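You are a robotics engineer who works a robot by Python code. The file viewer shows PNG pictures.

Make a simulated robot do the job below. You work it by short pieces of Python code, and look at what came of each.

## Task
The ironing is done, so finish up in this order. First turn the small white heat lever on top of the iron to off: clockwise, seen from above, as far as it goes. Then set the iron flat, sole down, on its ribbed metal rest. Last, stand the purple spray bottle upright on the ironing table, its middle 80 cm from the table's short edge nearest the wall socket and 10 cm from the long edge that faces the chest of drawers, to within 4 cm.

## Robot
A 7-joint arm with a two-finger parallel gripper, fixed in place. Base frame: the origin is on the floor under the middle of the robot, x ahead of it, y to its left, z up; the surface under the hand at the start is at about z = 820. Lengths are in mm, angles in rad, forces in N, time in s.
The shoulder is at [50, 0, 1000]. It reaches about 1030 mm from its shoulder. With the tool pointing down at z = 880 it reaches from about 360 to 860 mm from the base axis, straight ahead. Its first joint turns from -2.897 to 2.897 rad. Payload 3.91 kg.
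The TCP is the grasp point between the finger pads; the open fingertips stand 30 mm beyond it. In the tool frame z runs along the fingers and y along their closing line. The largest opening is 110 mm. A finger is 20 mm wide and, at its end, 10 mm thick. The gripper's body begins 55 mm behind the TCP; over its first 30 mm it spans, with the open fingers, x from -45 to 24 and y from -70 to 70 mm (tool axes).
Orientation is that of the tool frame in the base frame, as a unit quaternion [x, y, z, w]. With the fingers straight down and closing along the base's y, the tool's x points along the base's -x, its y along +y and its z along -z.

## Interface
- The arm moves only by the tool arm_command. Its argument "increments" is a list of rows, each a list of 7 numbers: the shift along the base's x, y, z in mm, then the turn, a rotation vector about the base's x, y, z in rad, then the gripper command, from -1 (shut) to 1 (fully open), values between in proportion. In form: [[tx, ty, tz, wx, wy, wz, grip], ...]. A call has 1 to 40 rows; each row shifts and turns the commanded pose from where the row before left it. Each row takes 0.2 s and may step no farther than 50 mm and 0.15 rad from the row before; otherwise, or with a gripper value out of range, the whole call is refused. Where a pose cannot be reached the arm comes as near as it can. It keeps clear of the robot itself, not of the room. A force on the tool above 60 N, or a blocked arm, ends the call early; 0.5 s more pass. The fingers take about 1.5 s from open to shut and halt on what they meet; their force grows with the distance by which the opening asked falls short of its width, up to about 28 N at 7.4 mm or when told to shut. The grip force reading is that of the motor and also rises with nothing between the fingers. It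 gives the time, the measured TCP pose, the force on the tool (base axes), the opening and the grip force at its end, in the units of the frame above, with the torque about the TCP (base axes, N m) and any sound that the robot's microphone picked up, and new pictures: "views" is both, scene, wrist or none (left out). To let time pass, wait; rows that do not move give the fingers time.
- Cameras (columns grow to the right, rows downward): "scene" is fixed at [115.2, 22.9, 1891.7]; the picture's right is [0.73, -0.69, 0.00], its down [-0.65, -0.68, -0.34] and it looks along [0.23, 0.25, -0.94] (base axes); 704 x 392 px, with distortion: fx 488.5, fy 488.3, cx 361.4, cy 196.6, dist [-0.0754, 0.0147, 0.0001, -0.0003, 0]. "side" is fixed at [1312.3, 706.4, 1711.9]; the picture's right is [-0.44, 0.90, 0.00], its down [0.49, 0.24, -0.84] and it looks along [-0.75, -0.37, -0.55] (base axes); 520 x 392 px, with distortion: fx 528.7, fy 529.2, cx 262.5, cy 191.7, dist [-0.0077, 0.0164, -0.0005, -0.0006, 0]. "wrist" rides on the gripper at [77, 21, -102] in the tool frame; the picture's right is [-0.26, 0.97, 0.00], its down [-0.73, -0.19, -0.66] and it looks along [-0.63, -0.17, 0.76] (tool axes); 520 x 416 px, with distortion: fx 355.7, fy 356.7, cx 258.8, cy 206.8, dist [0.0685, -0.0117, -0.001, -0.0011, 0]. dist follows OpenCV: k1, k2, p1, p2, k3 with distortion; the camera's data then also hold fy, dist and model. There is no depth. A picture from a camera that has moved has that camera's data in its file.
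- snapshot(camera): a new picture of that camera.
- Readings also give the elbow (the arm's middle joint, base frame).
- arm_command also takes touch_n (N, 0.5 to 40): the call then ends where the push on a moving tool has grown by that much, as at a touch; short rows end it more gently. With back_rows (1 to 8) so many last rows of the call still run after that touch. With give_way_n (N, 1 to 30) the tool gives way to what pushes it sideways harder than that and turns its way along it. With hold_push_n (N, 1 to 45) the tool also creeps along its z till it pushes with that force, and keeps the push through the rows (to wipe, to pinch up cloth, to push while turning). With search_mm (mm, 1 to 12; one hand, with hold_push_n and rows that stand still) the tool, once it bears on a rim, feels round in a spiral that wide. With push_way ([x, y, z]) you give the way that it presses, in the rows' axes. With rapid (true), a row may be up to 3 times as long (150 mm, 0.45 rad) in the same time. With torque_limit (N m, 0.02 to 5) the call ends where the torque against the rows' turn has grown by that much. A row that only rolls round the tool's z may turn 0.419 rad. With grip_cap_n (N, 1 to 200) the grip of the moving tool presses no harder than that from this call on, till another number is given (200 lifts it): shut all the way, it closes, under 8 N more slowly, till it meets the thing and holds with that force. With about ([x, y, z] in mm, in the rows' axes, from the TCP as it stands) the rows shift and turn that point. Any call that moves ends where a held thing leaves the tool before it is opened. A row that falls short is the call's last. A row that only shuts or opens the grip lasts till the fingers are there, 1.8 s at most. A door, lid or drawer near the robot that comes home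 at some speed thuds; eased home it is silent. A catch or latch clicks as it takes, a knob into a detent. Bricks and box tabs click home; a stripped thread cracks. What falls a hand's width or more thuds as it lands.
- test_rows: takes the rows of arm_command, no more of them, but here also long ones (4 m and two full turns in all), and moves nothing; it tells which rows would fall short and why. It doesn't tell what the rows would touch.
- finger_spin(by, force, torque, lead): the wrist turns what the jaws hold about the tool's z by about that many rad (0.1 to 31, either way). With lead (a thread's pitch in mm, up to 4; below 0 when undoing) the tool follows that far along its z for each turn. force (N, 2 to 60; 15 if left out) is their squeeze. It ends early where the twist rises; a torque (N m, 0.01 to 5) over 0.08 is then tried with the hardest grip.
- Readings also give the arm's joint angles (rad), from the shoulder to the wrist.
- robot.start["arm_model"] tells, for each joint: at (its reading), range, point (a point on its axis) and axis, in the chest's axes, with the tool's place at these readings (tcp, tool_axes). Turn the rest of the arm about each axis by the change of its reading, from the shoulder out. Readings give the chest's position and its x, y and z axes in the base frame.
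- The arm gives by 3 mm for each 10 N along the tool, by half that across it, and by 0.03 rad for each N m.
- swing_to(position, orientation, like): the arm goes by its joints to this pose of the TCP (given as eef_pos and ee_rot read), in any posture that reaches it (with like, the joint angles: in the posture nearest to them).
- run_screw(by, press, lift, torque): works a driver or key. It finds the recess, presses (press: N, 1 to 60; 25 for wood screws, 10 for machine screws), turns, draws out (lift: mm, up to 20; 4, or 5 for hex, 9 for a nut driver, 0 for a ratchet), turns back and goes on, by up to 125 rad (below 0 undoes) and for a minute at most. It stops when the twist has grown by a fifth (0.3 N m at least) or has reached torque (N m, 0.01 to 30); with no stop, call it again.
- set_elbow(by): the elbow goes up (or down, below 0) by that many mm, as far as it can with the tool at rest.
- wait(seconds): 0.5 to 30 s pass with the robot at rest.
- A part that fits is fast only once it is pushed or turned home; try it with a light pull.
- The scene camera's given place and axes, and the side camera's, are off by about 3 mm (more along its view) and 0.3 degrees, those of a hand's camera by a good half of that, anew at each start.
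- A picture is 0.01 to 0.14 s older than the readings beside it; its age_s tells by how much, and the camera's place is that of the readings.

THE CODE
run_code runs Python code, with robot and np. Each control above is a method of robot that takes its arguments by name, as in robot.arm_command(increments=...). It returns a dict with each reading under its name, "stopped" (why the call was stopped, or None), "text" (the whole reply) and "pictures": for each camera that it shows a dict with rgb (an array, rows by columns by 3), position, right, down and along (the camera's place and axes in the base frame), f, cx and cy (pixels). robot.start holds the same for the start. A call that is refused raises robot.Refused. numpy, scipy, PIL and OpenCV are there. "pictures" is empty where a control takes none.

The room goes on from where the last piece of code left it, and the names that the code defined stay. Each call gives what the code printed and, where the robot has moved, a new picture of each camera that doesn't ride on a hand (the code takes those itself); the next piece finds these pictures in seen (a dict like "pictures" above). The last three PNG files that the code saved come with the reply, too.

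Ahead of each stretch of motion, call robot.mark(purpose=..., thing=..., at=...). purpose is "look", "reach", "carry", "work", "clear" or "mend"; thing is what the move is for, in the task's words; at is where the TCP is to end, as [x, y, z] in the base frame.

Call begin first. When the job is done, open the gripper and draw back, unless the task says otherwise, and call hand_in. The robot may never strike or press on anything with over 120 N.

Request:
begin()

```text
The code runs in /workdir/runs/start0.
time_s: 0.0
eef_pos: [404.1, 349.5, 1097.2]
ee_rot: [0.0, 1.0, 0.0, 0.001]
ft_force: [-0.2, 0.0, -0.2]
wrist_torque: [0.0, 0.02, 0.01]
finger_gap: 109.6
gripper_force: 0.1
joint angles: [-0.778, 0.168, 0.0, 1.768, 0.0, 1.208, 0.78]
elbow: [126.1, 77.8, 1408.5]
chest position: [-0.2, 0.3, 1000.3]
chest axes: [[1.0, 0.0, 0.0], [0.0, 1.0, -0.0001], [0.0, 0.0001, 1.0]]
at 0 s; pictures: scene, side
```

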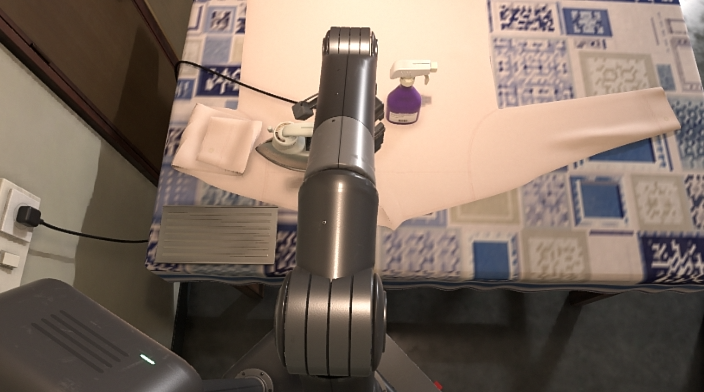

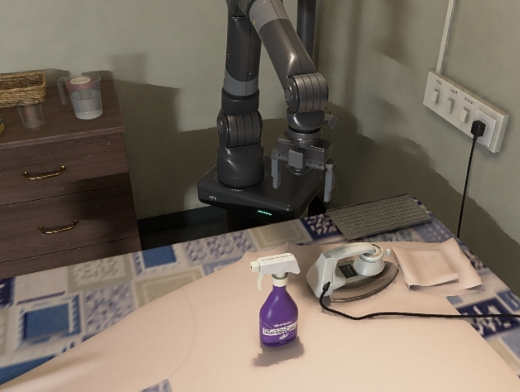

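```python
import numpy as np, cv2
from PIL import Image
print(robot.start.keys())
print(robot.start['arm_model'])
P={}
for c in ['scene','side','wrist']:
    r=robot.snapshot(camera=c)
    P[c]=r['pictures'][c]
    print({k:v for k,v in P[c].items() if k!='rgb'})
def save(p,name,s=2,box=None):
    im=Image.fromarray(p['rgb'].astype(np.uint8))
    if box: im=im.crop(box)
    im=im.resize((int(im.width*s),int(im.height*s)),Image.BICUBIC)
    im.save(name)
save(P['scene'],'scene.png',2.5);save(P['side'],'side.png',3);save(P['wrist'],'wrist.png',2.5)
```

```text
dict_keys(['stopped', 'text', 'time_s', 'eef_pos', 'ee_rot', 'ft_force', 'wrist_torque', 'finger_gap', 'gripper_force', 'joint angles', 'elbow', 'chest position', 'chest axes', 'pictures', 'arm_model'])
{'at': [-0.77911, 0.16703, 0.00017, 1.76749, -0.00017, 1.20707, 0.77946], 'range': [[-2.86234, 2.86234], [-1.46608, 2.05949], [-2.56563, 2.56563], [0.03491, 2.56563], [-2.86234, 2.86234], [-2.00713, 2.00713], [-3.00197, 3.00197]], 'point': [[50.0, -0.1, -179.8], [50.0, -0.1, 0.2], [64.9, 14.6, 124.5], [127.4, 76.4, 407.8], [222.5, 170.4, 399.3], [403.3, 349.1, 302.6], [403.3, 349.1, 232.6]], 'axis': [[0.0, 0.0001, -1.0], [-0.7027, 0.7115, 0.0], [0.1182, 0.1167, 0.9861], [-0.7029, 0.7113, 0.0001], [0.6648, 0.6569, -0.3556], [-0.7029, 0.7113, 0.0], [0.0001, 0.0001, -1.0]], 'slides': [False, False, False, False, False, False, False], 'tcp': [403.3, 349.1, 97.6], 'tool_axes': [[-1.0, 0.0, -0.0001], [0.0, 1.0, 0.0001], [0.0001, 0.0001, -1.0]]}
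{'position': array([ 115.2,   22.9, 1891.7]), 'right': array([ 0.7262, -0.6875,  0.    ]), 'down': array([-0.6469, -0.6832, -0.3388]), 'along': array([ 0.2329,  0.246 , -0.9409]), 'f': 488.5, 'cx': 361.4, 'cy': 196.6, 'fy': 488.3, 'dist': array([-0.0754,  0.0147,  0.0001, -0.0003,  0.    ]), 'model': 'radial', 'age_s': 0.036}
{'position': array([1312.3,  706.4, 1711.9]), 'right': array([-0.4438,  0.8961,  0.    ]), 'down': array([ 0.493 ,  0.2441, -0.8351]), 'along': array([-0.7484, -0.3706, -0.5501]), 'f': 528.7, 'cx': 262.5, 'cy': 191.7, 'fy': 529.2, 'dist': array([-0.0077,  0.0164, -0.0005, -0.0006,  0.    ]), 'model': 'radial', 'age_s': 0.038}
{'position': array([ 325. ,  369.6, 1199.4]), 'right': array([ 2.577e-01,  9.662e-01, -6.000e-04]), 'down': array([ 0.7303, -0.1943,  0.6549]), 'along': array([ 0.6328, -0.1691, -0.7557]), 'f': 355.7, 'cx': 258.8, 'cy': 206.8, 'fy': 356.7, 'dist': array([ 0.0685, -0.0117, -0.001 , -0.0011,  0.    ]), 'model': 'radial', 'age_s': 0.039}
at 0 s; pictures: scene.png, side.png, wrist.png
```

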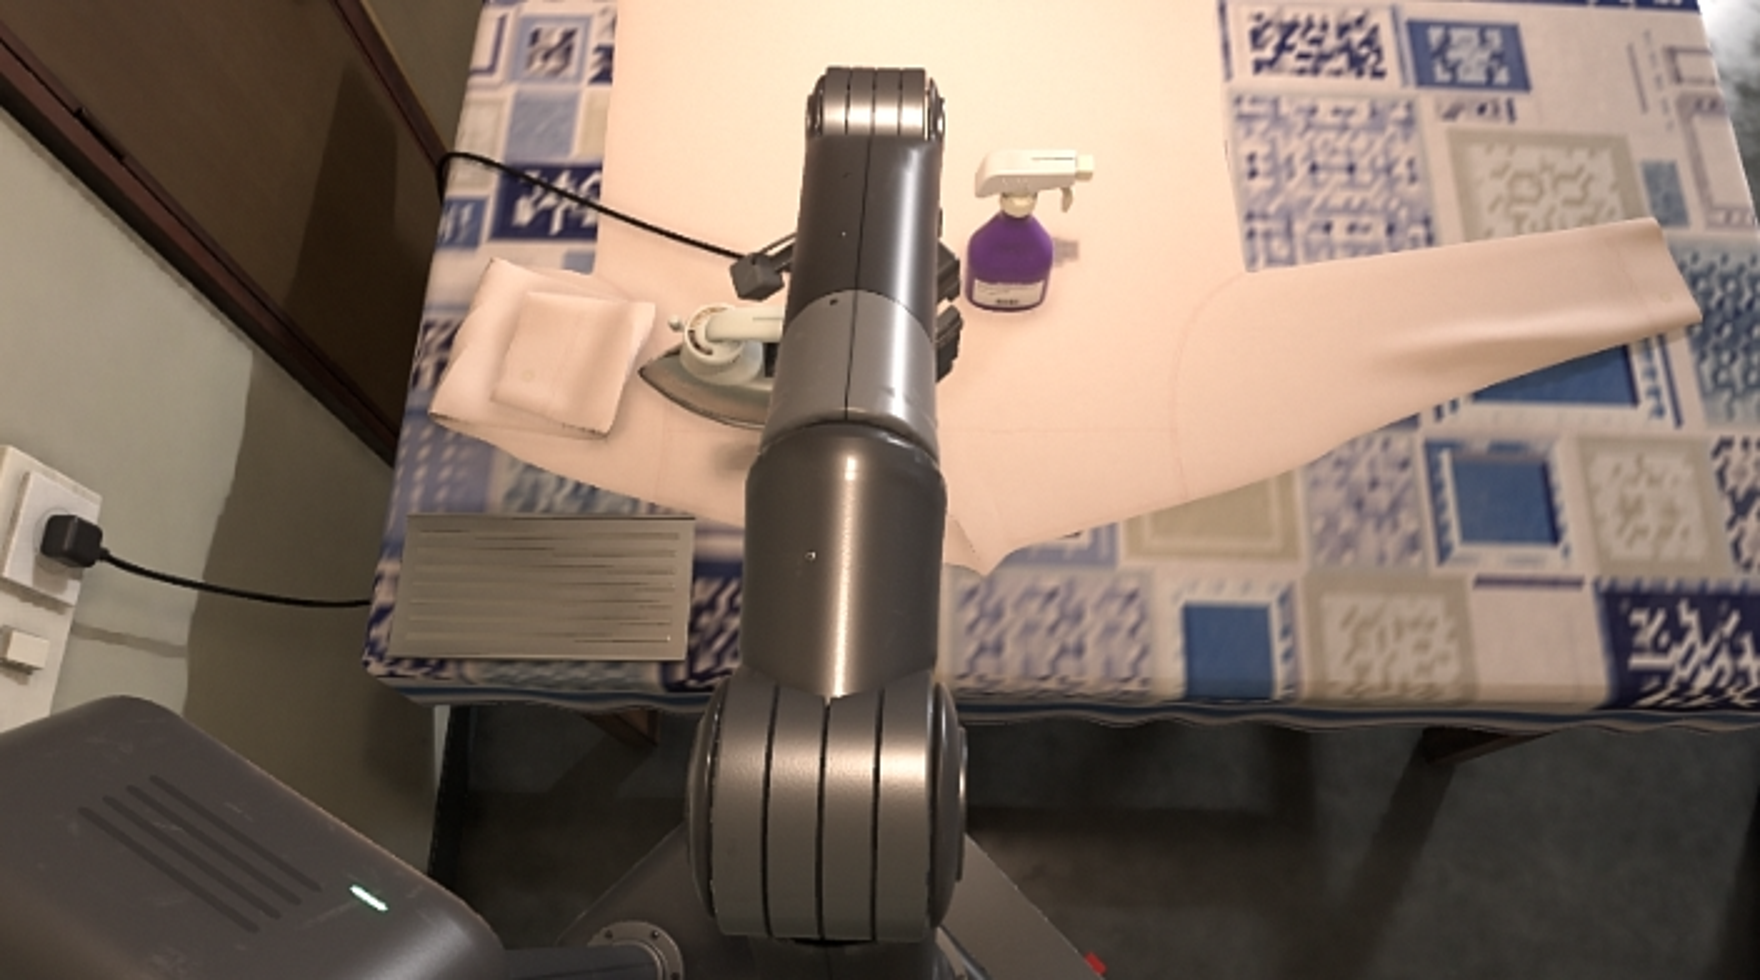

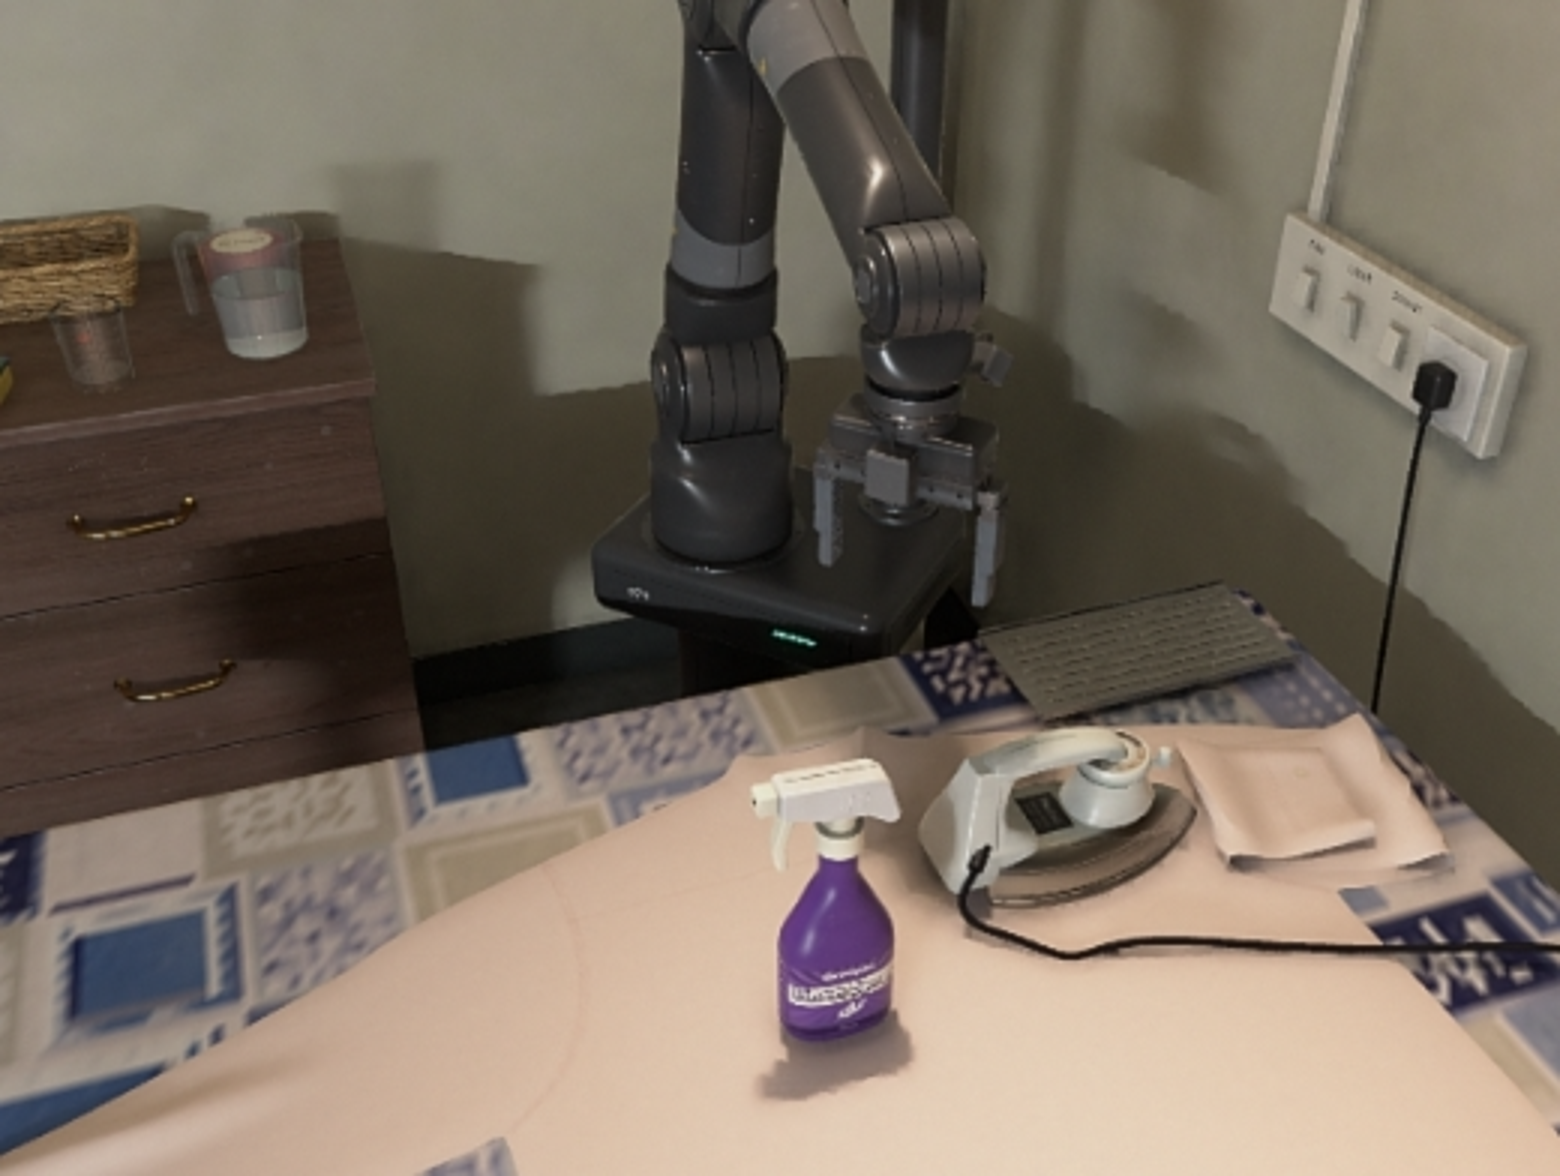

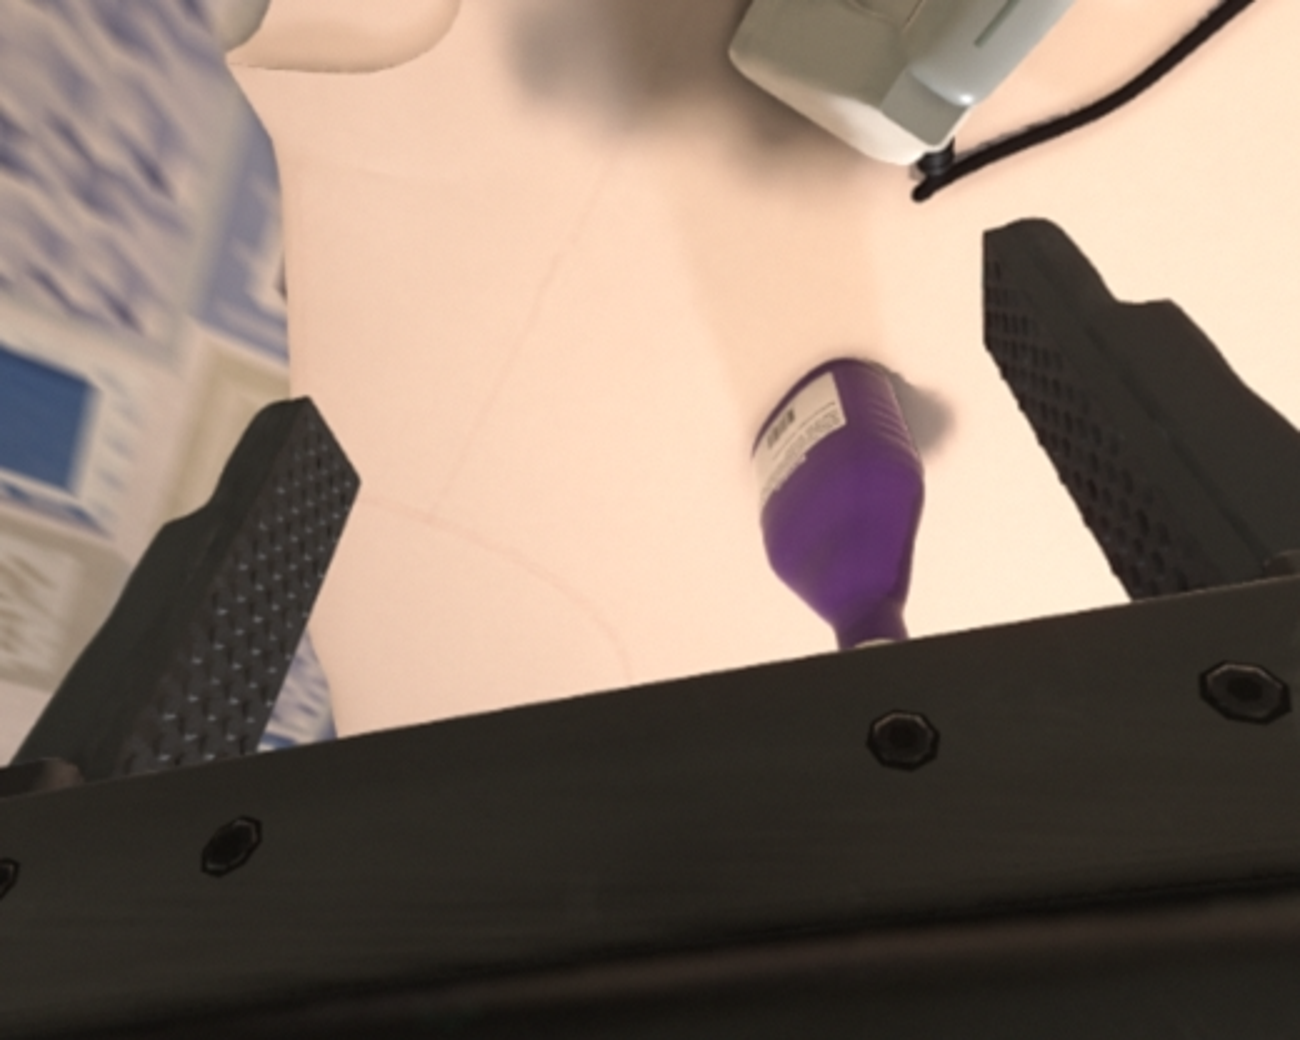

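```python
from scipy.spatial.transform import Rotation as Rot
def K(p): return np.array([[p['f'],0,p['cx']],[0,p.get('fy',p['f']),p['cy']],[0,0,1.]])
def RM(p): return np.array([p['right'],p['down'],p['along']],float)
def ray(p,uv):
    n=cv2.undistortPoints(np.array([[uv]],float),K(p),np.array(p['dist'],float))[0,0]
    d=RM(p).T@np.array([n[0],n[1],1]); return np.array(p['position'],float),d/np.linalg.norm(d)
def onz(p,uv,z):
    o,d=ray(p,uv); return o+d*(z-o[2])/d[2]
def proj(p,X):
    X=np.atleast_2d(np.array(X,float)); c=(X-p['position'])@RM(p).T
    return cv2.projectPoints(c,np.zeros(3),np.zeros(3),K(p),np.array(p['dist'],float))[0][:,0]
def tri(*obs):
    A=np.zeros((3,3));b=np.zeros(3)
    for p,uv in obs:
        o,d=ray(p,uv);M=np.eye(3)-np.outer(d,d);A+=M;b+=M@o
    X=np.linalg.solve(A,b)
    return X.round(1),[round(float(np.linalg.norm(np.cross(X-ray(p,uv)[0],ray(p,uv)[1]))),1) for p,uv in obs]
def avg(c,n=8):
    ps=[robot.snapshot(camera=c)['pictures'][c] for i in range(n)]
    p=dict(ps[-1]);p['rgb']=np.mean([q['rgb'].astype(float) for q in ps],0);return p
from PIL import ImageDraw
def zoom(p,name,box,s=10,pts=None,step=10):
    im=Image.fromarray(np.clip(p['rgb'],0,255).astype(np.uint8)).crop(box)
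    im=im.resize((im.width*s,im.height*s),Image.LANCZOS);d=ImageDraw.Draw(im)
    for x in range((box[0]+step-1)//step*step,box[2],step):
        X=(x-box[0]+.5)*s;d.line([X,0,X,8],fill='cyan');d.text((X+2,8),str(x),fill='cyan')
        for y in range((box[1]+step-1)//step*step,box[3],step):
            Y=(y-box[1]+.5)*s;d.ellipse([X-1,Y-1,X+1,Y+1],fill='cyan')
    for y in range((box[1]+step-1)//step*step,box[3],step):
        Y=(y-box[1]+.5)*s;d.line([0,Y,8,Y],fill='cyan');d.text((10,Y-5),str(y),fill='cyan')
    if pts is not None:
        for u,v in proj(p,pts):
            X=(u-box[0]+.5)*s;Y=(v-box[1]+.5)*s;d.ellipse([X-2,Y-2,X+2,Y+2],fill='red')
    im.save(name)
S0=avg('scene');D0=avg('side');W0=avg('wrist')
zoom(S0,'a.png',(245,100,325,180),14)
zoom(D0,'b.png',(300,230,410,325),12)
```

```text
at 0 s; pictures: a.png, b.png
```

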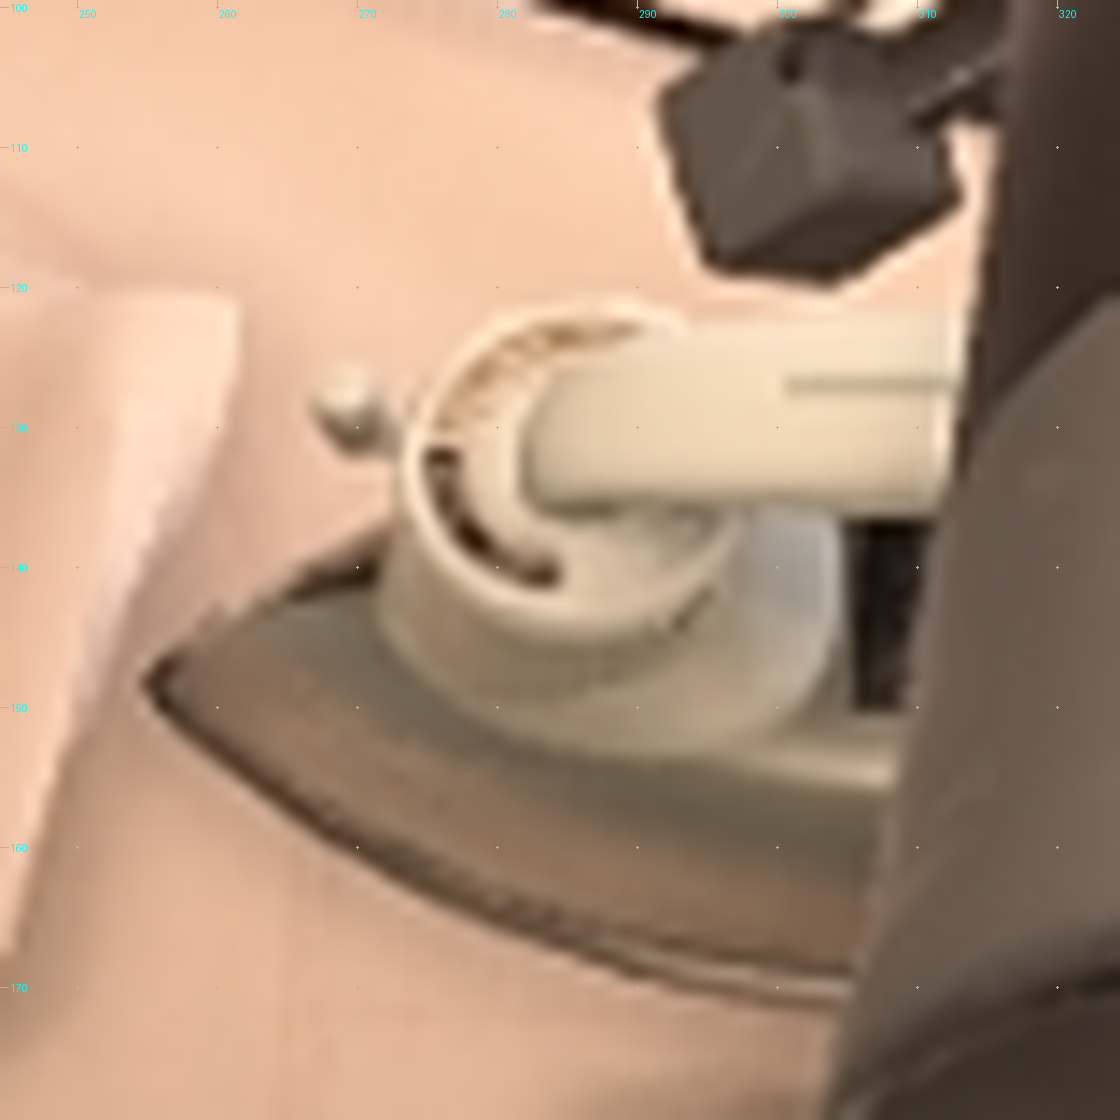

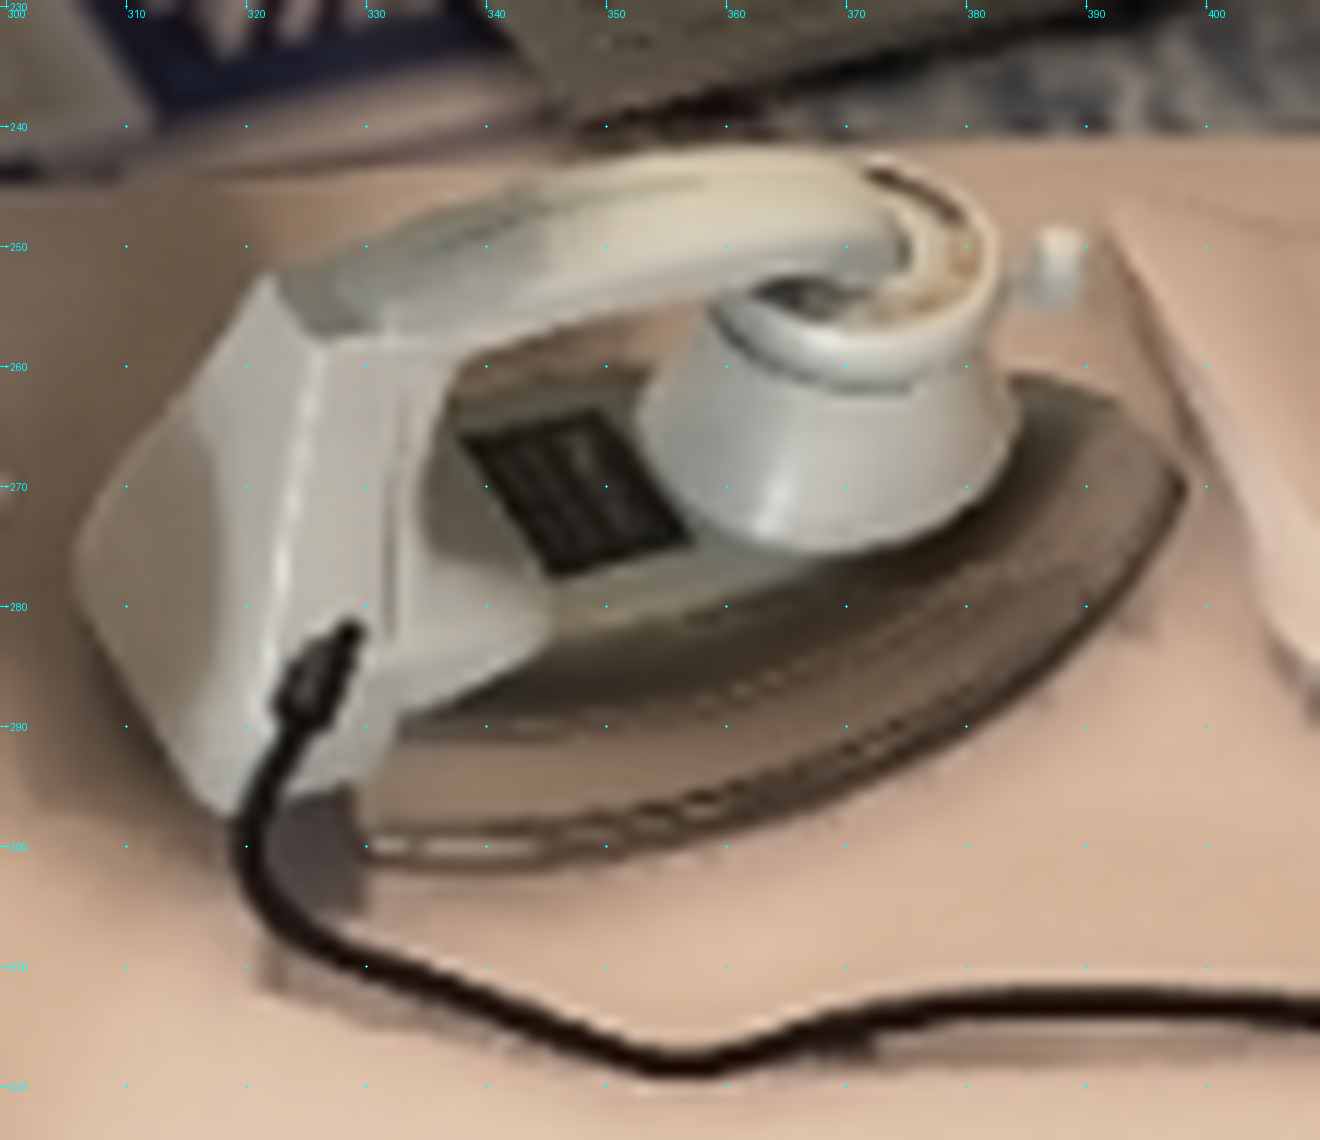

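```python
print('knob',tri((S0,(269.3,127.8)),(D0,(387.8,249.6))))
print('dial',tri((S0,(285.8,132.2)),(D0,(370.7,250.5))))
print('tip',tri((S0,(254.7,148.3)),(D0,(398.3,270))))
zoom(S0,'a.png',(135,185,315,300),8)
zoom(D0,'b.png',(310,180,470,255),9)
zoom(S0,'c.png',(375,50,450,135),12)
```

```text
knob (array([319.3, 542. , 914.2]), [1.5, 1.5])
dial (array([339.4, 507.3, 913.9]), [0.9, 0.9])
tip (array([276.6, 569.1, 827.2]), [1.0, 1.0])
at 0 s; pictures: a.png, b.png, c.png
```

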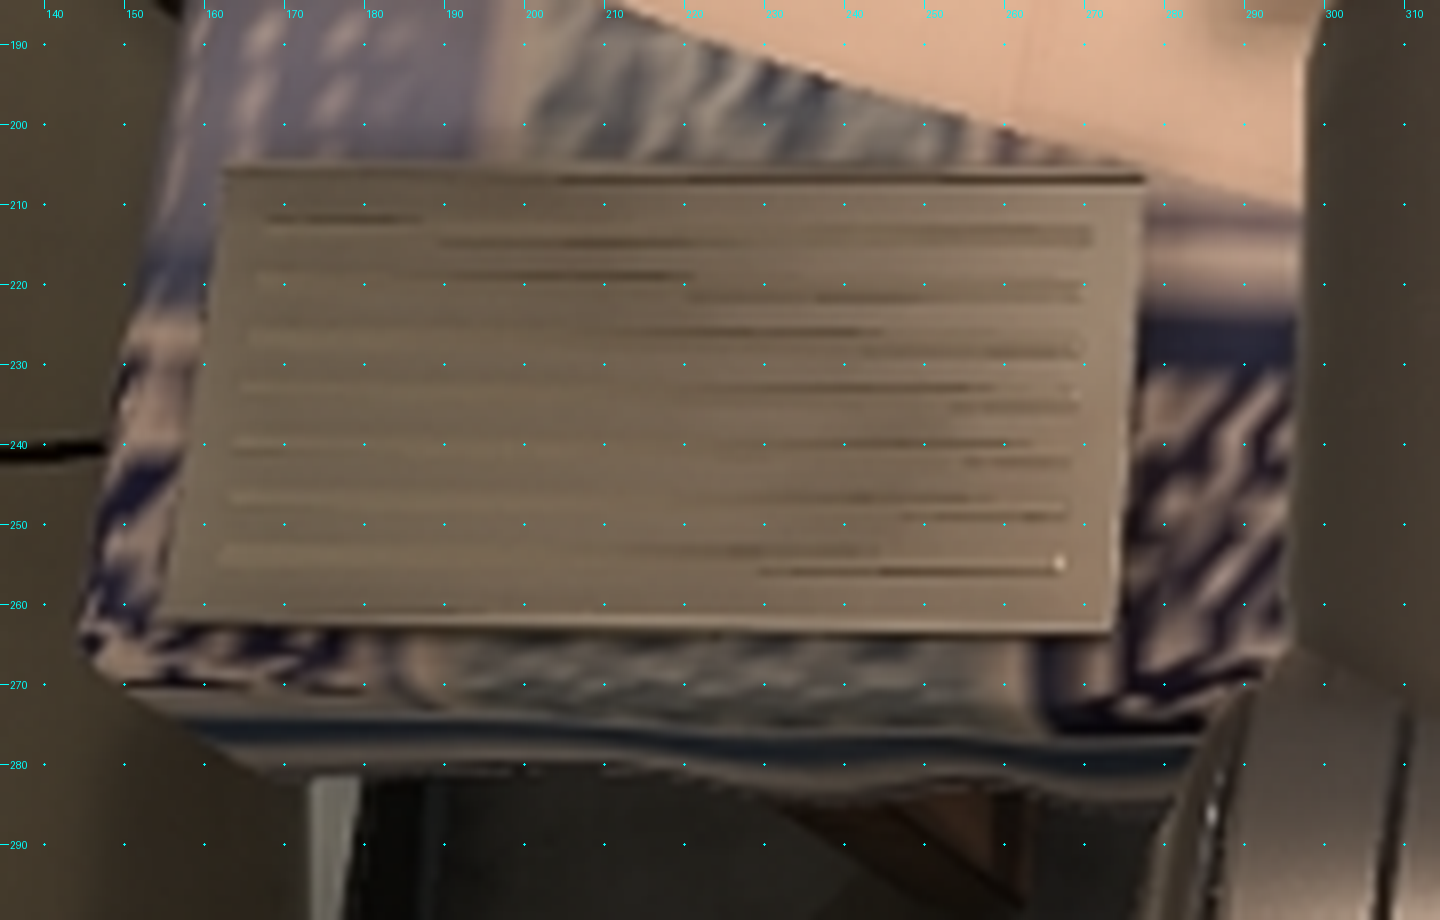

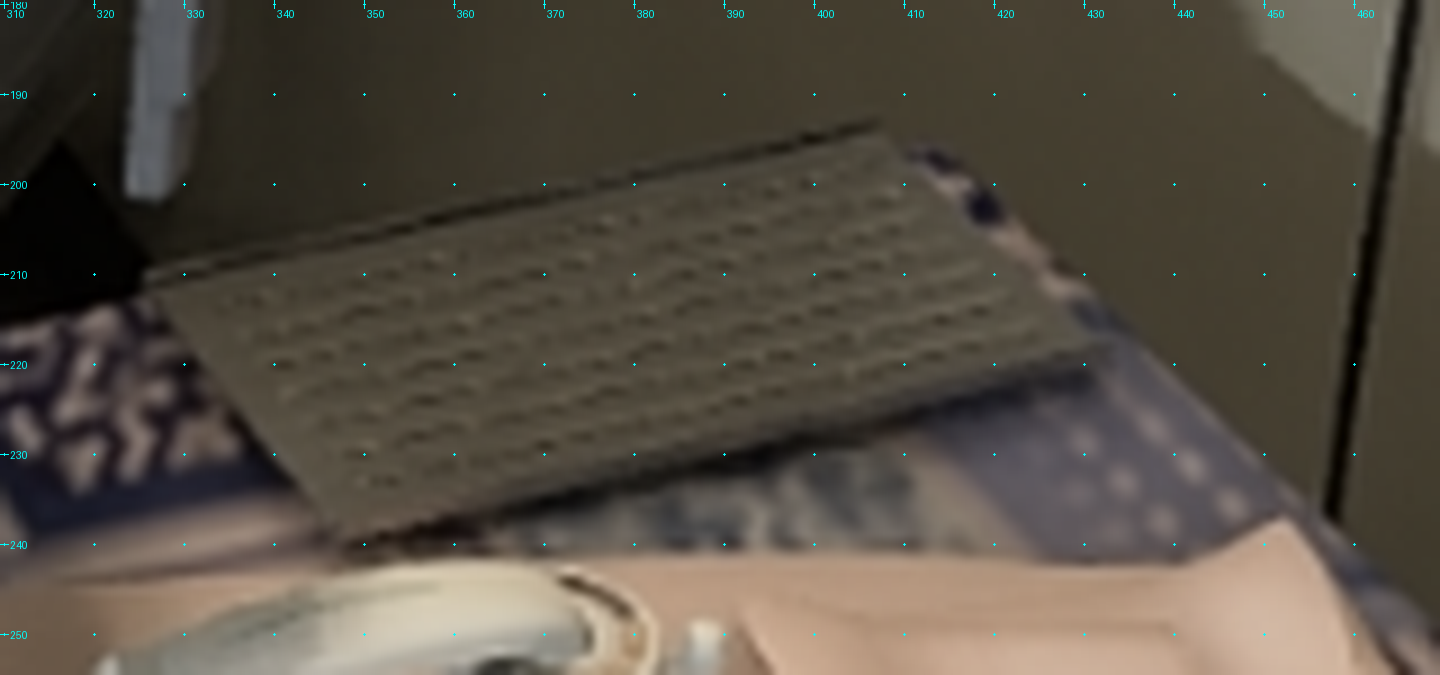

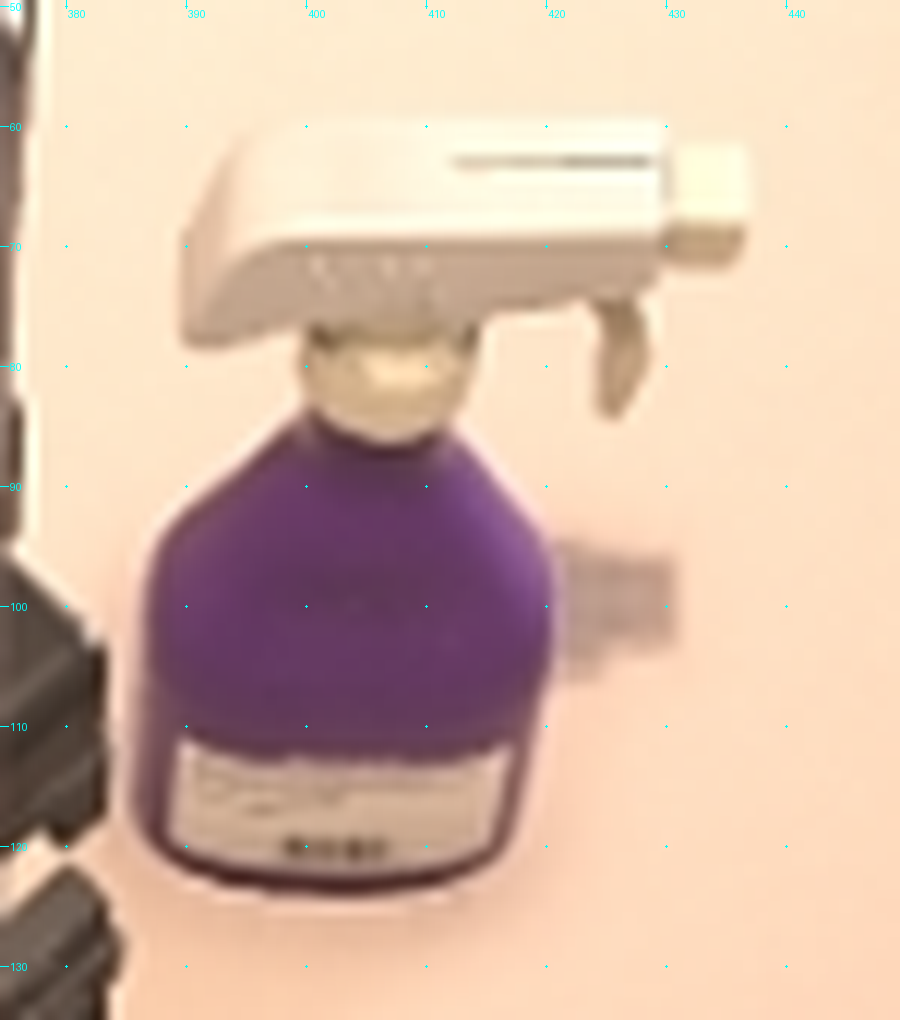

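```python
zoom(D0,'a.png',(240,245,315,360),10)
zoom(S0,'b.png',(370,200,704,320),5,step=20)
zoom(D0,'c.png',(0,190,330,310),5,step=20)
```

```text
at 0 s; pictures: a.png, b.png, c.png
```

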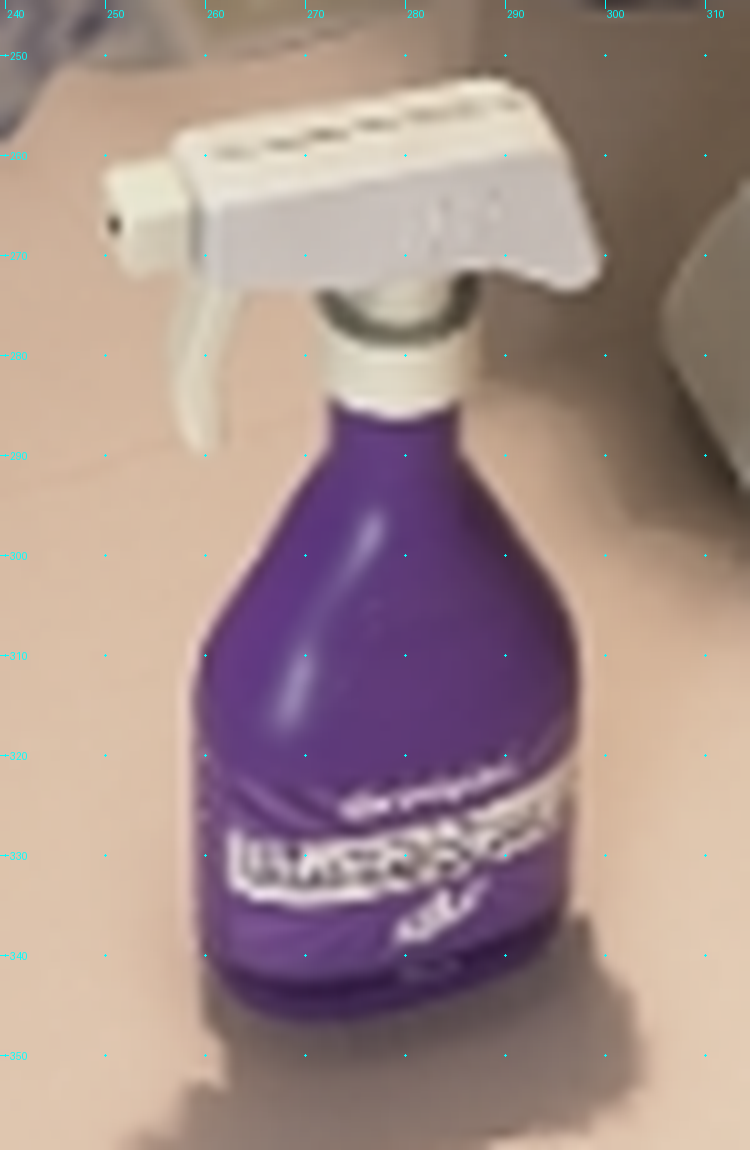

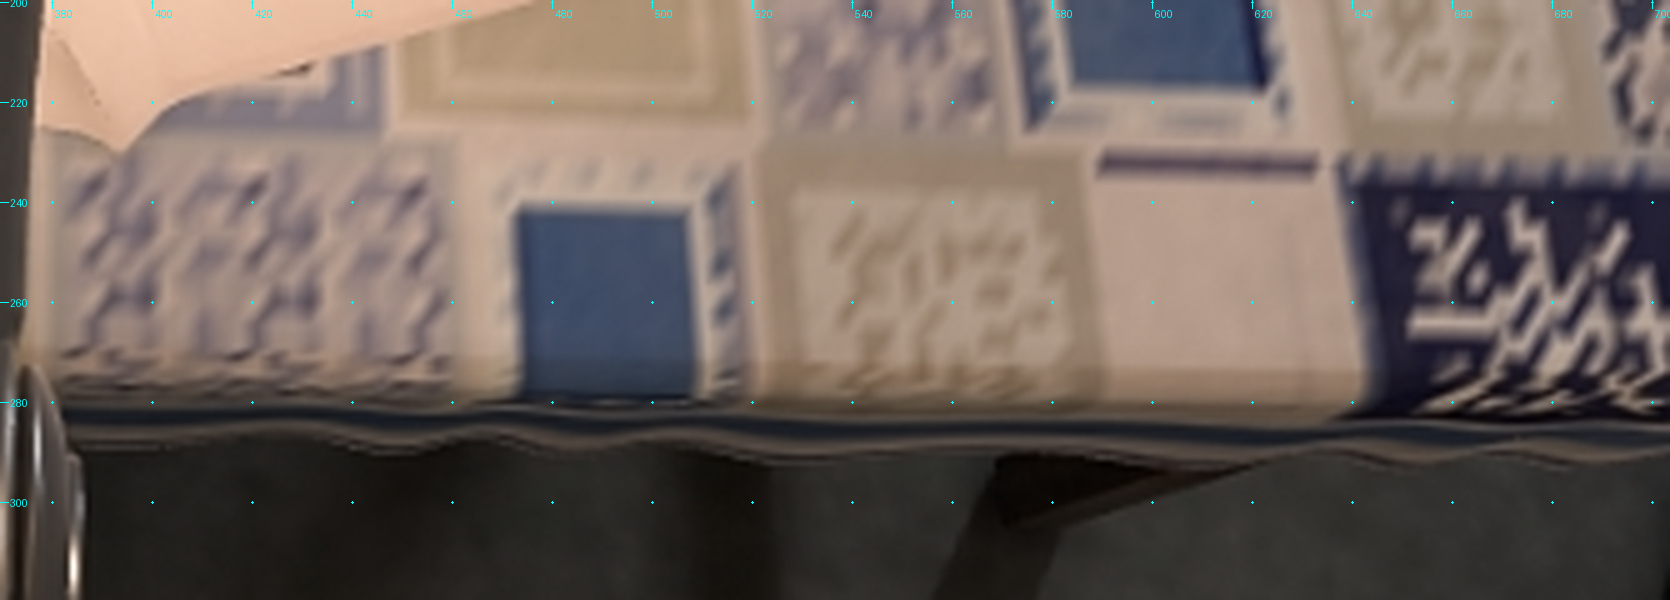

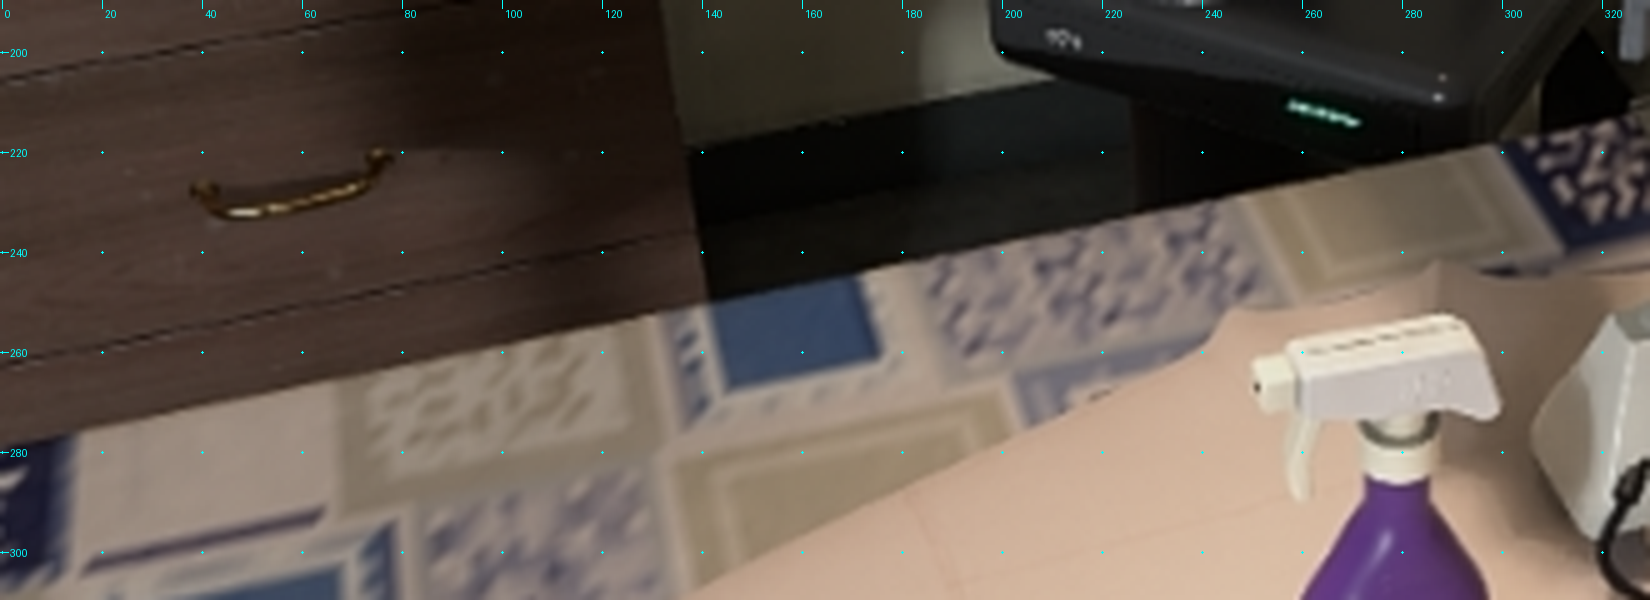

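```python
for n,a,b in [('rest1',(162.3,205.3),(433.5,217)),('rest2',(277.5,206.3),(347,238)),('rest3',(273.5,263.5),(325.5,209.5)),('rest4',(154.5,262),(407,192.7)),
 ('blue1',(473,241.5),(176,261)),('blue2',(507.5,242),(144.5,268)),('bar1',(589.5,232),(64.5,292.5)),('bar2',(633,233),(16,303.5)),('collar',(393.5,229.5),(245,251.5)),
 ('nozzle top',(433.5,64.5),(253.5,262.3)),('head top front',(429.5,63.5),(258.3,260.3)),('trigger',(425.3,84),(259.8,289.3)),('cap',(406.7,79.5),(279.5,278.5)),('base',(401.3,115),(278,337))]:
    print(n,tri((S0,a),(D0,b)))
print('long edge side')
L=[onz(D0,uv,819) for uv in [(0,279),(66,266),(140,249.8),(200,238),(248,228.5),(298,218)]]
print(np.round(L))
print('long edge scene')
L2=[onz(S0,uv,819) for uv in [(465,270.5),(520,271.5),(600,273),(630,273.5)]]
print(np.round(L2))
print('short edge scene')
Sh=[onz(S0,uv,819) for uv in [(144.5,263),(147.7,241),(150.5,225),(157,187),(171,115),(193,2)]]
print(np.round(Sh))
print('short edge side')
Sh2=[onz(D0,uv,819) for uv in [(416,196.5),(430,210.5),(457,237),(519,301)]]
print(np.round(Sh2))
```

```text
rest1 (array([ 26.7, 602.4, 836.3]), [2.8, 2.8])
rest2 (array([220.6, 415.5, 834.6]), [1.4, 1.4])
rest3 (array([128.1, 319.1, 838.4]), [1.7, 1.7])
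rest4 (array([-64.9, 505.8, 835.5]), [2.8, 2.8])
blue1 (array([488.4,  51.2, 822.6]), [0.9, 0.9])
blue2 (array([545.1,  -4.5, 822.1]), [0.4, 0.4])
bar1 (array([ 701. , -121.2,  823.3]), [0.9, 0.9])
bar2 (array([ 776.5, -196.2,  821.4]), [0.3, 0.3])
collar (array([378.1, 193.7, 824.2]), [0.7, 0.7])
nozzle top (array([ 631.5,  351.2, 1045.2]), [0.9, 0.9])
head top front (array([ 625.4,  357.8, 1048. ]), [0.5, 0.5])
trigger (array([624.8, 358.7, 972.3]), [1.2, 1.2])
cap (array([594.8, 388. , 988.3]), [0.8, 0.8])
base (array([599.3, 390.5, 823.7]), [0.2, 0.2])
long edge side
[[ 733. -300.  819.]
 [ 625. -189.  819.]
 [ 490.  -61.  819.]
 [ 377.   54.  819.]
 [ 282.  151.  819.]
 [ 175.  256.  819.]]
long edge scene
[[ 428.   18.  819.]
 [ 516.  -69.  819.]
 [ 645. -199.  819.]
 [ 695. -248.  819.]]
short edge scene
[[ -85.  524.  819.]
 [ -49.  562.  819.]
 [ -22.  589.  819.]
 [  44.  656.  819.]
 [ 183.  792.  819.]
 [ 437. 1046.  819.]]
short edge side
[[-85. 534. 819.]
 [-30. 587. 819.]
 [ 63. 678. 819.]
 [248. 849. 819.]]
at 0 s; pictures: none, as the robot has not moved
```

```python
def yawR(deg):
    a=np.radians(deg);x=np.array([np.cos(a),np.sin(a),0]);z=np.array([0,0,-1.]);return Rot.from_matrix(np.c_[x,np.cross(z,x),z])
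last=robot.start
def show(r):
    print({k:r.get(k) for k in ['stopped','time_s','eef_pos','ee_rot','ft_force','wrist_torque','finger_gap','gripper_force','joint angles','elbow']})
def gcmd(mm): return float(np.clip(mm/55-1,-1,1))
def path_rows(pts,R0,R1,n,grip,rot_span=(0,1)):
    # Bezier through control points, eased at both ends
    pts=np.array(pts,float)
    from math import comb
    m=len(pts)-1;tt=np.linspace(0,1,400)
    B=sum(comb(m,i)*((1-tt)**(m-i)*tt**i)[:,None]*pts[i] for i in range(m+1))
    s=np.r_[0,np.cumsum(np.linalg.norm(np.diff(B,axis=0),axis=1))];s/=s[-1]
    u=np.linspace(0,1,n+1);e=u*u*(3-2*u)
    X=np.array([np.interp(e,s,B[:,k]) for k in range(3)]).T
    w=(R1*R0.inv()).as_rotvec()
    ur=np.clip((u-rot_span[0])/(rot_span[1]-rot_span[0]),0,1);er=ur*ur*(3-2*ur)
    g=grip if hasattr(grip,'__len__') else [grip]*n
    return [[*map(float,X[i+1]-X[i]),*map(float,w*(er[i+1]-er[i])),float(g[i])] for i in range(n)]
def cur(): return np.array(last['eef_pos'],float),Rot.from_quat(last['ee_rot'])
def run(rows,**k):
    global last
    last=robot.arm_command(increments=rows,**k);print(last['text']);return last
C=np.array([339.4,507.3])
def pusher(th,z,R=42.5,back=14.5):
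    a=np.radians(th);er=np.array([np.cos(a),np.sin(a)]);et=np.array([-er[1],er[0]])
    return np.r_[C+R*er+back*et,z]
p0,R0=cur();p1=pusher(131,1025);print(p1)
rows=path_rows([p0,[p1[0]+10,p1[1]-20,1085],p1],R0,yawR(221),11,-1)
print(robot.test_rows(increments=rows)['text'])
robot.mark(purpose='reach',thing='heat lever of the iron',at=[float(v) for v in pusher(131,933)])
run(rows)
W1=avg('wrist');S1=avg('scene');D1=avg('side')
zoom(W1,'a.png',(0,0,520,416),3,step=20,pts=[[319.3,542,914.2],[339.4,507.3,913.9]])
```

```text
[ 300.57420235  529.86230124 1025.        ]
every row is in reach
time_s: 2.7
eef_pos: [300.0, 530.7, 1023.9]
ee_rot: [-0.353, 0.936, -0.001, -0.002]
ft_force: [0.2, 0.3, -0.4]
wrist_torque: [-0.05, -0.01, 0.01]
finger_gap: 0.0
gripper_force: 22.1
joint angles: [-0.965, 0.431, 0.218, 1.593, -0.098, 1.131, 0.487]
elbow: [161.2, 179.4, 1364.8]
joints allow a turn about the tool's z of: [3.142, -4.189]
chest position: [-0.2, 0.3, 1000.3]
chest axes: [[1.0, 0.0, 0.0], [0.0, 1.0, -0.0001], [0.0, 0.0001, 1.0]]
at 3 s; pictures: scene, side, a.png
```

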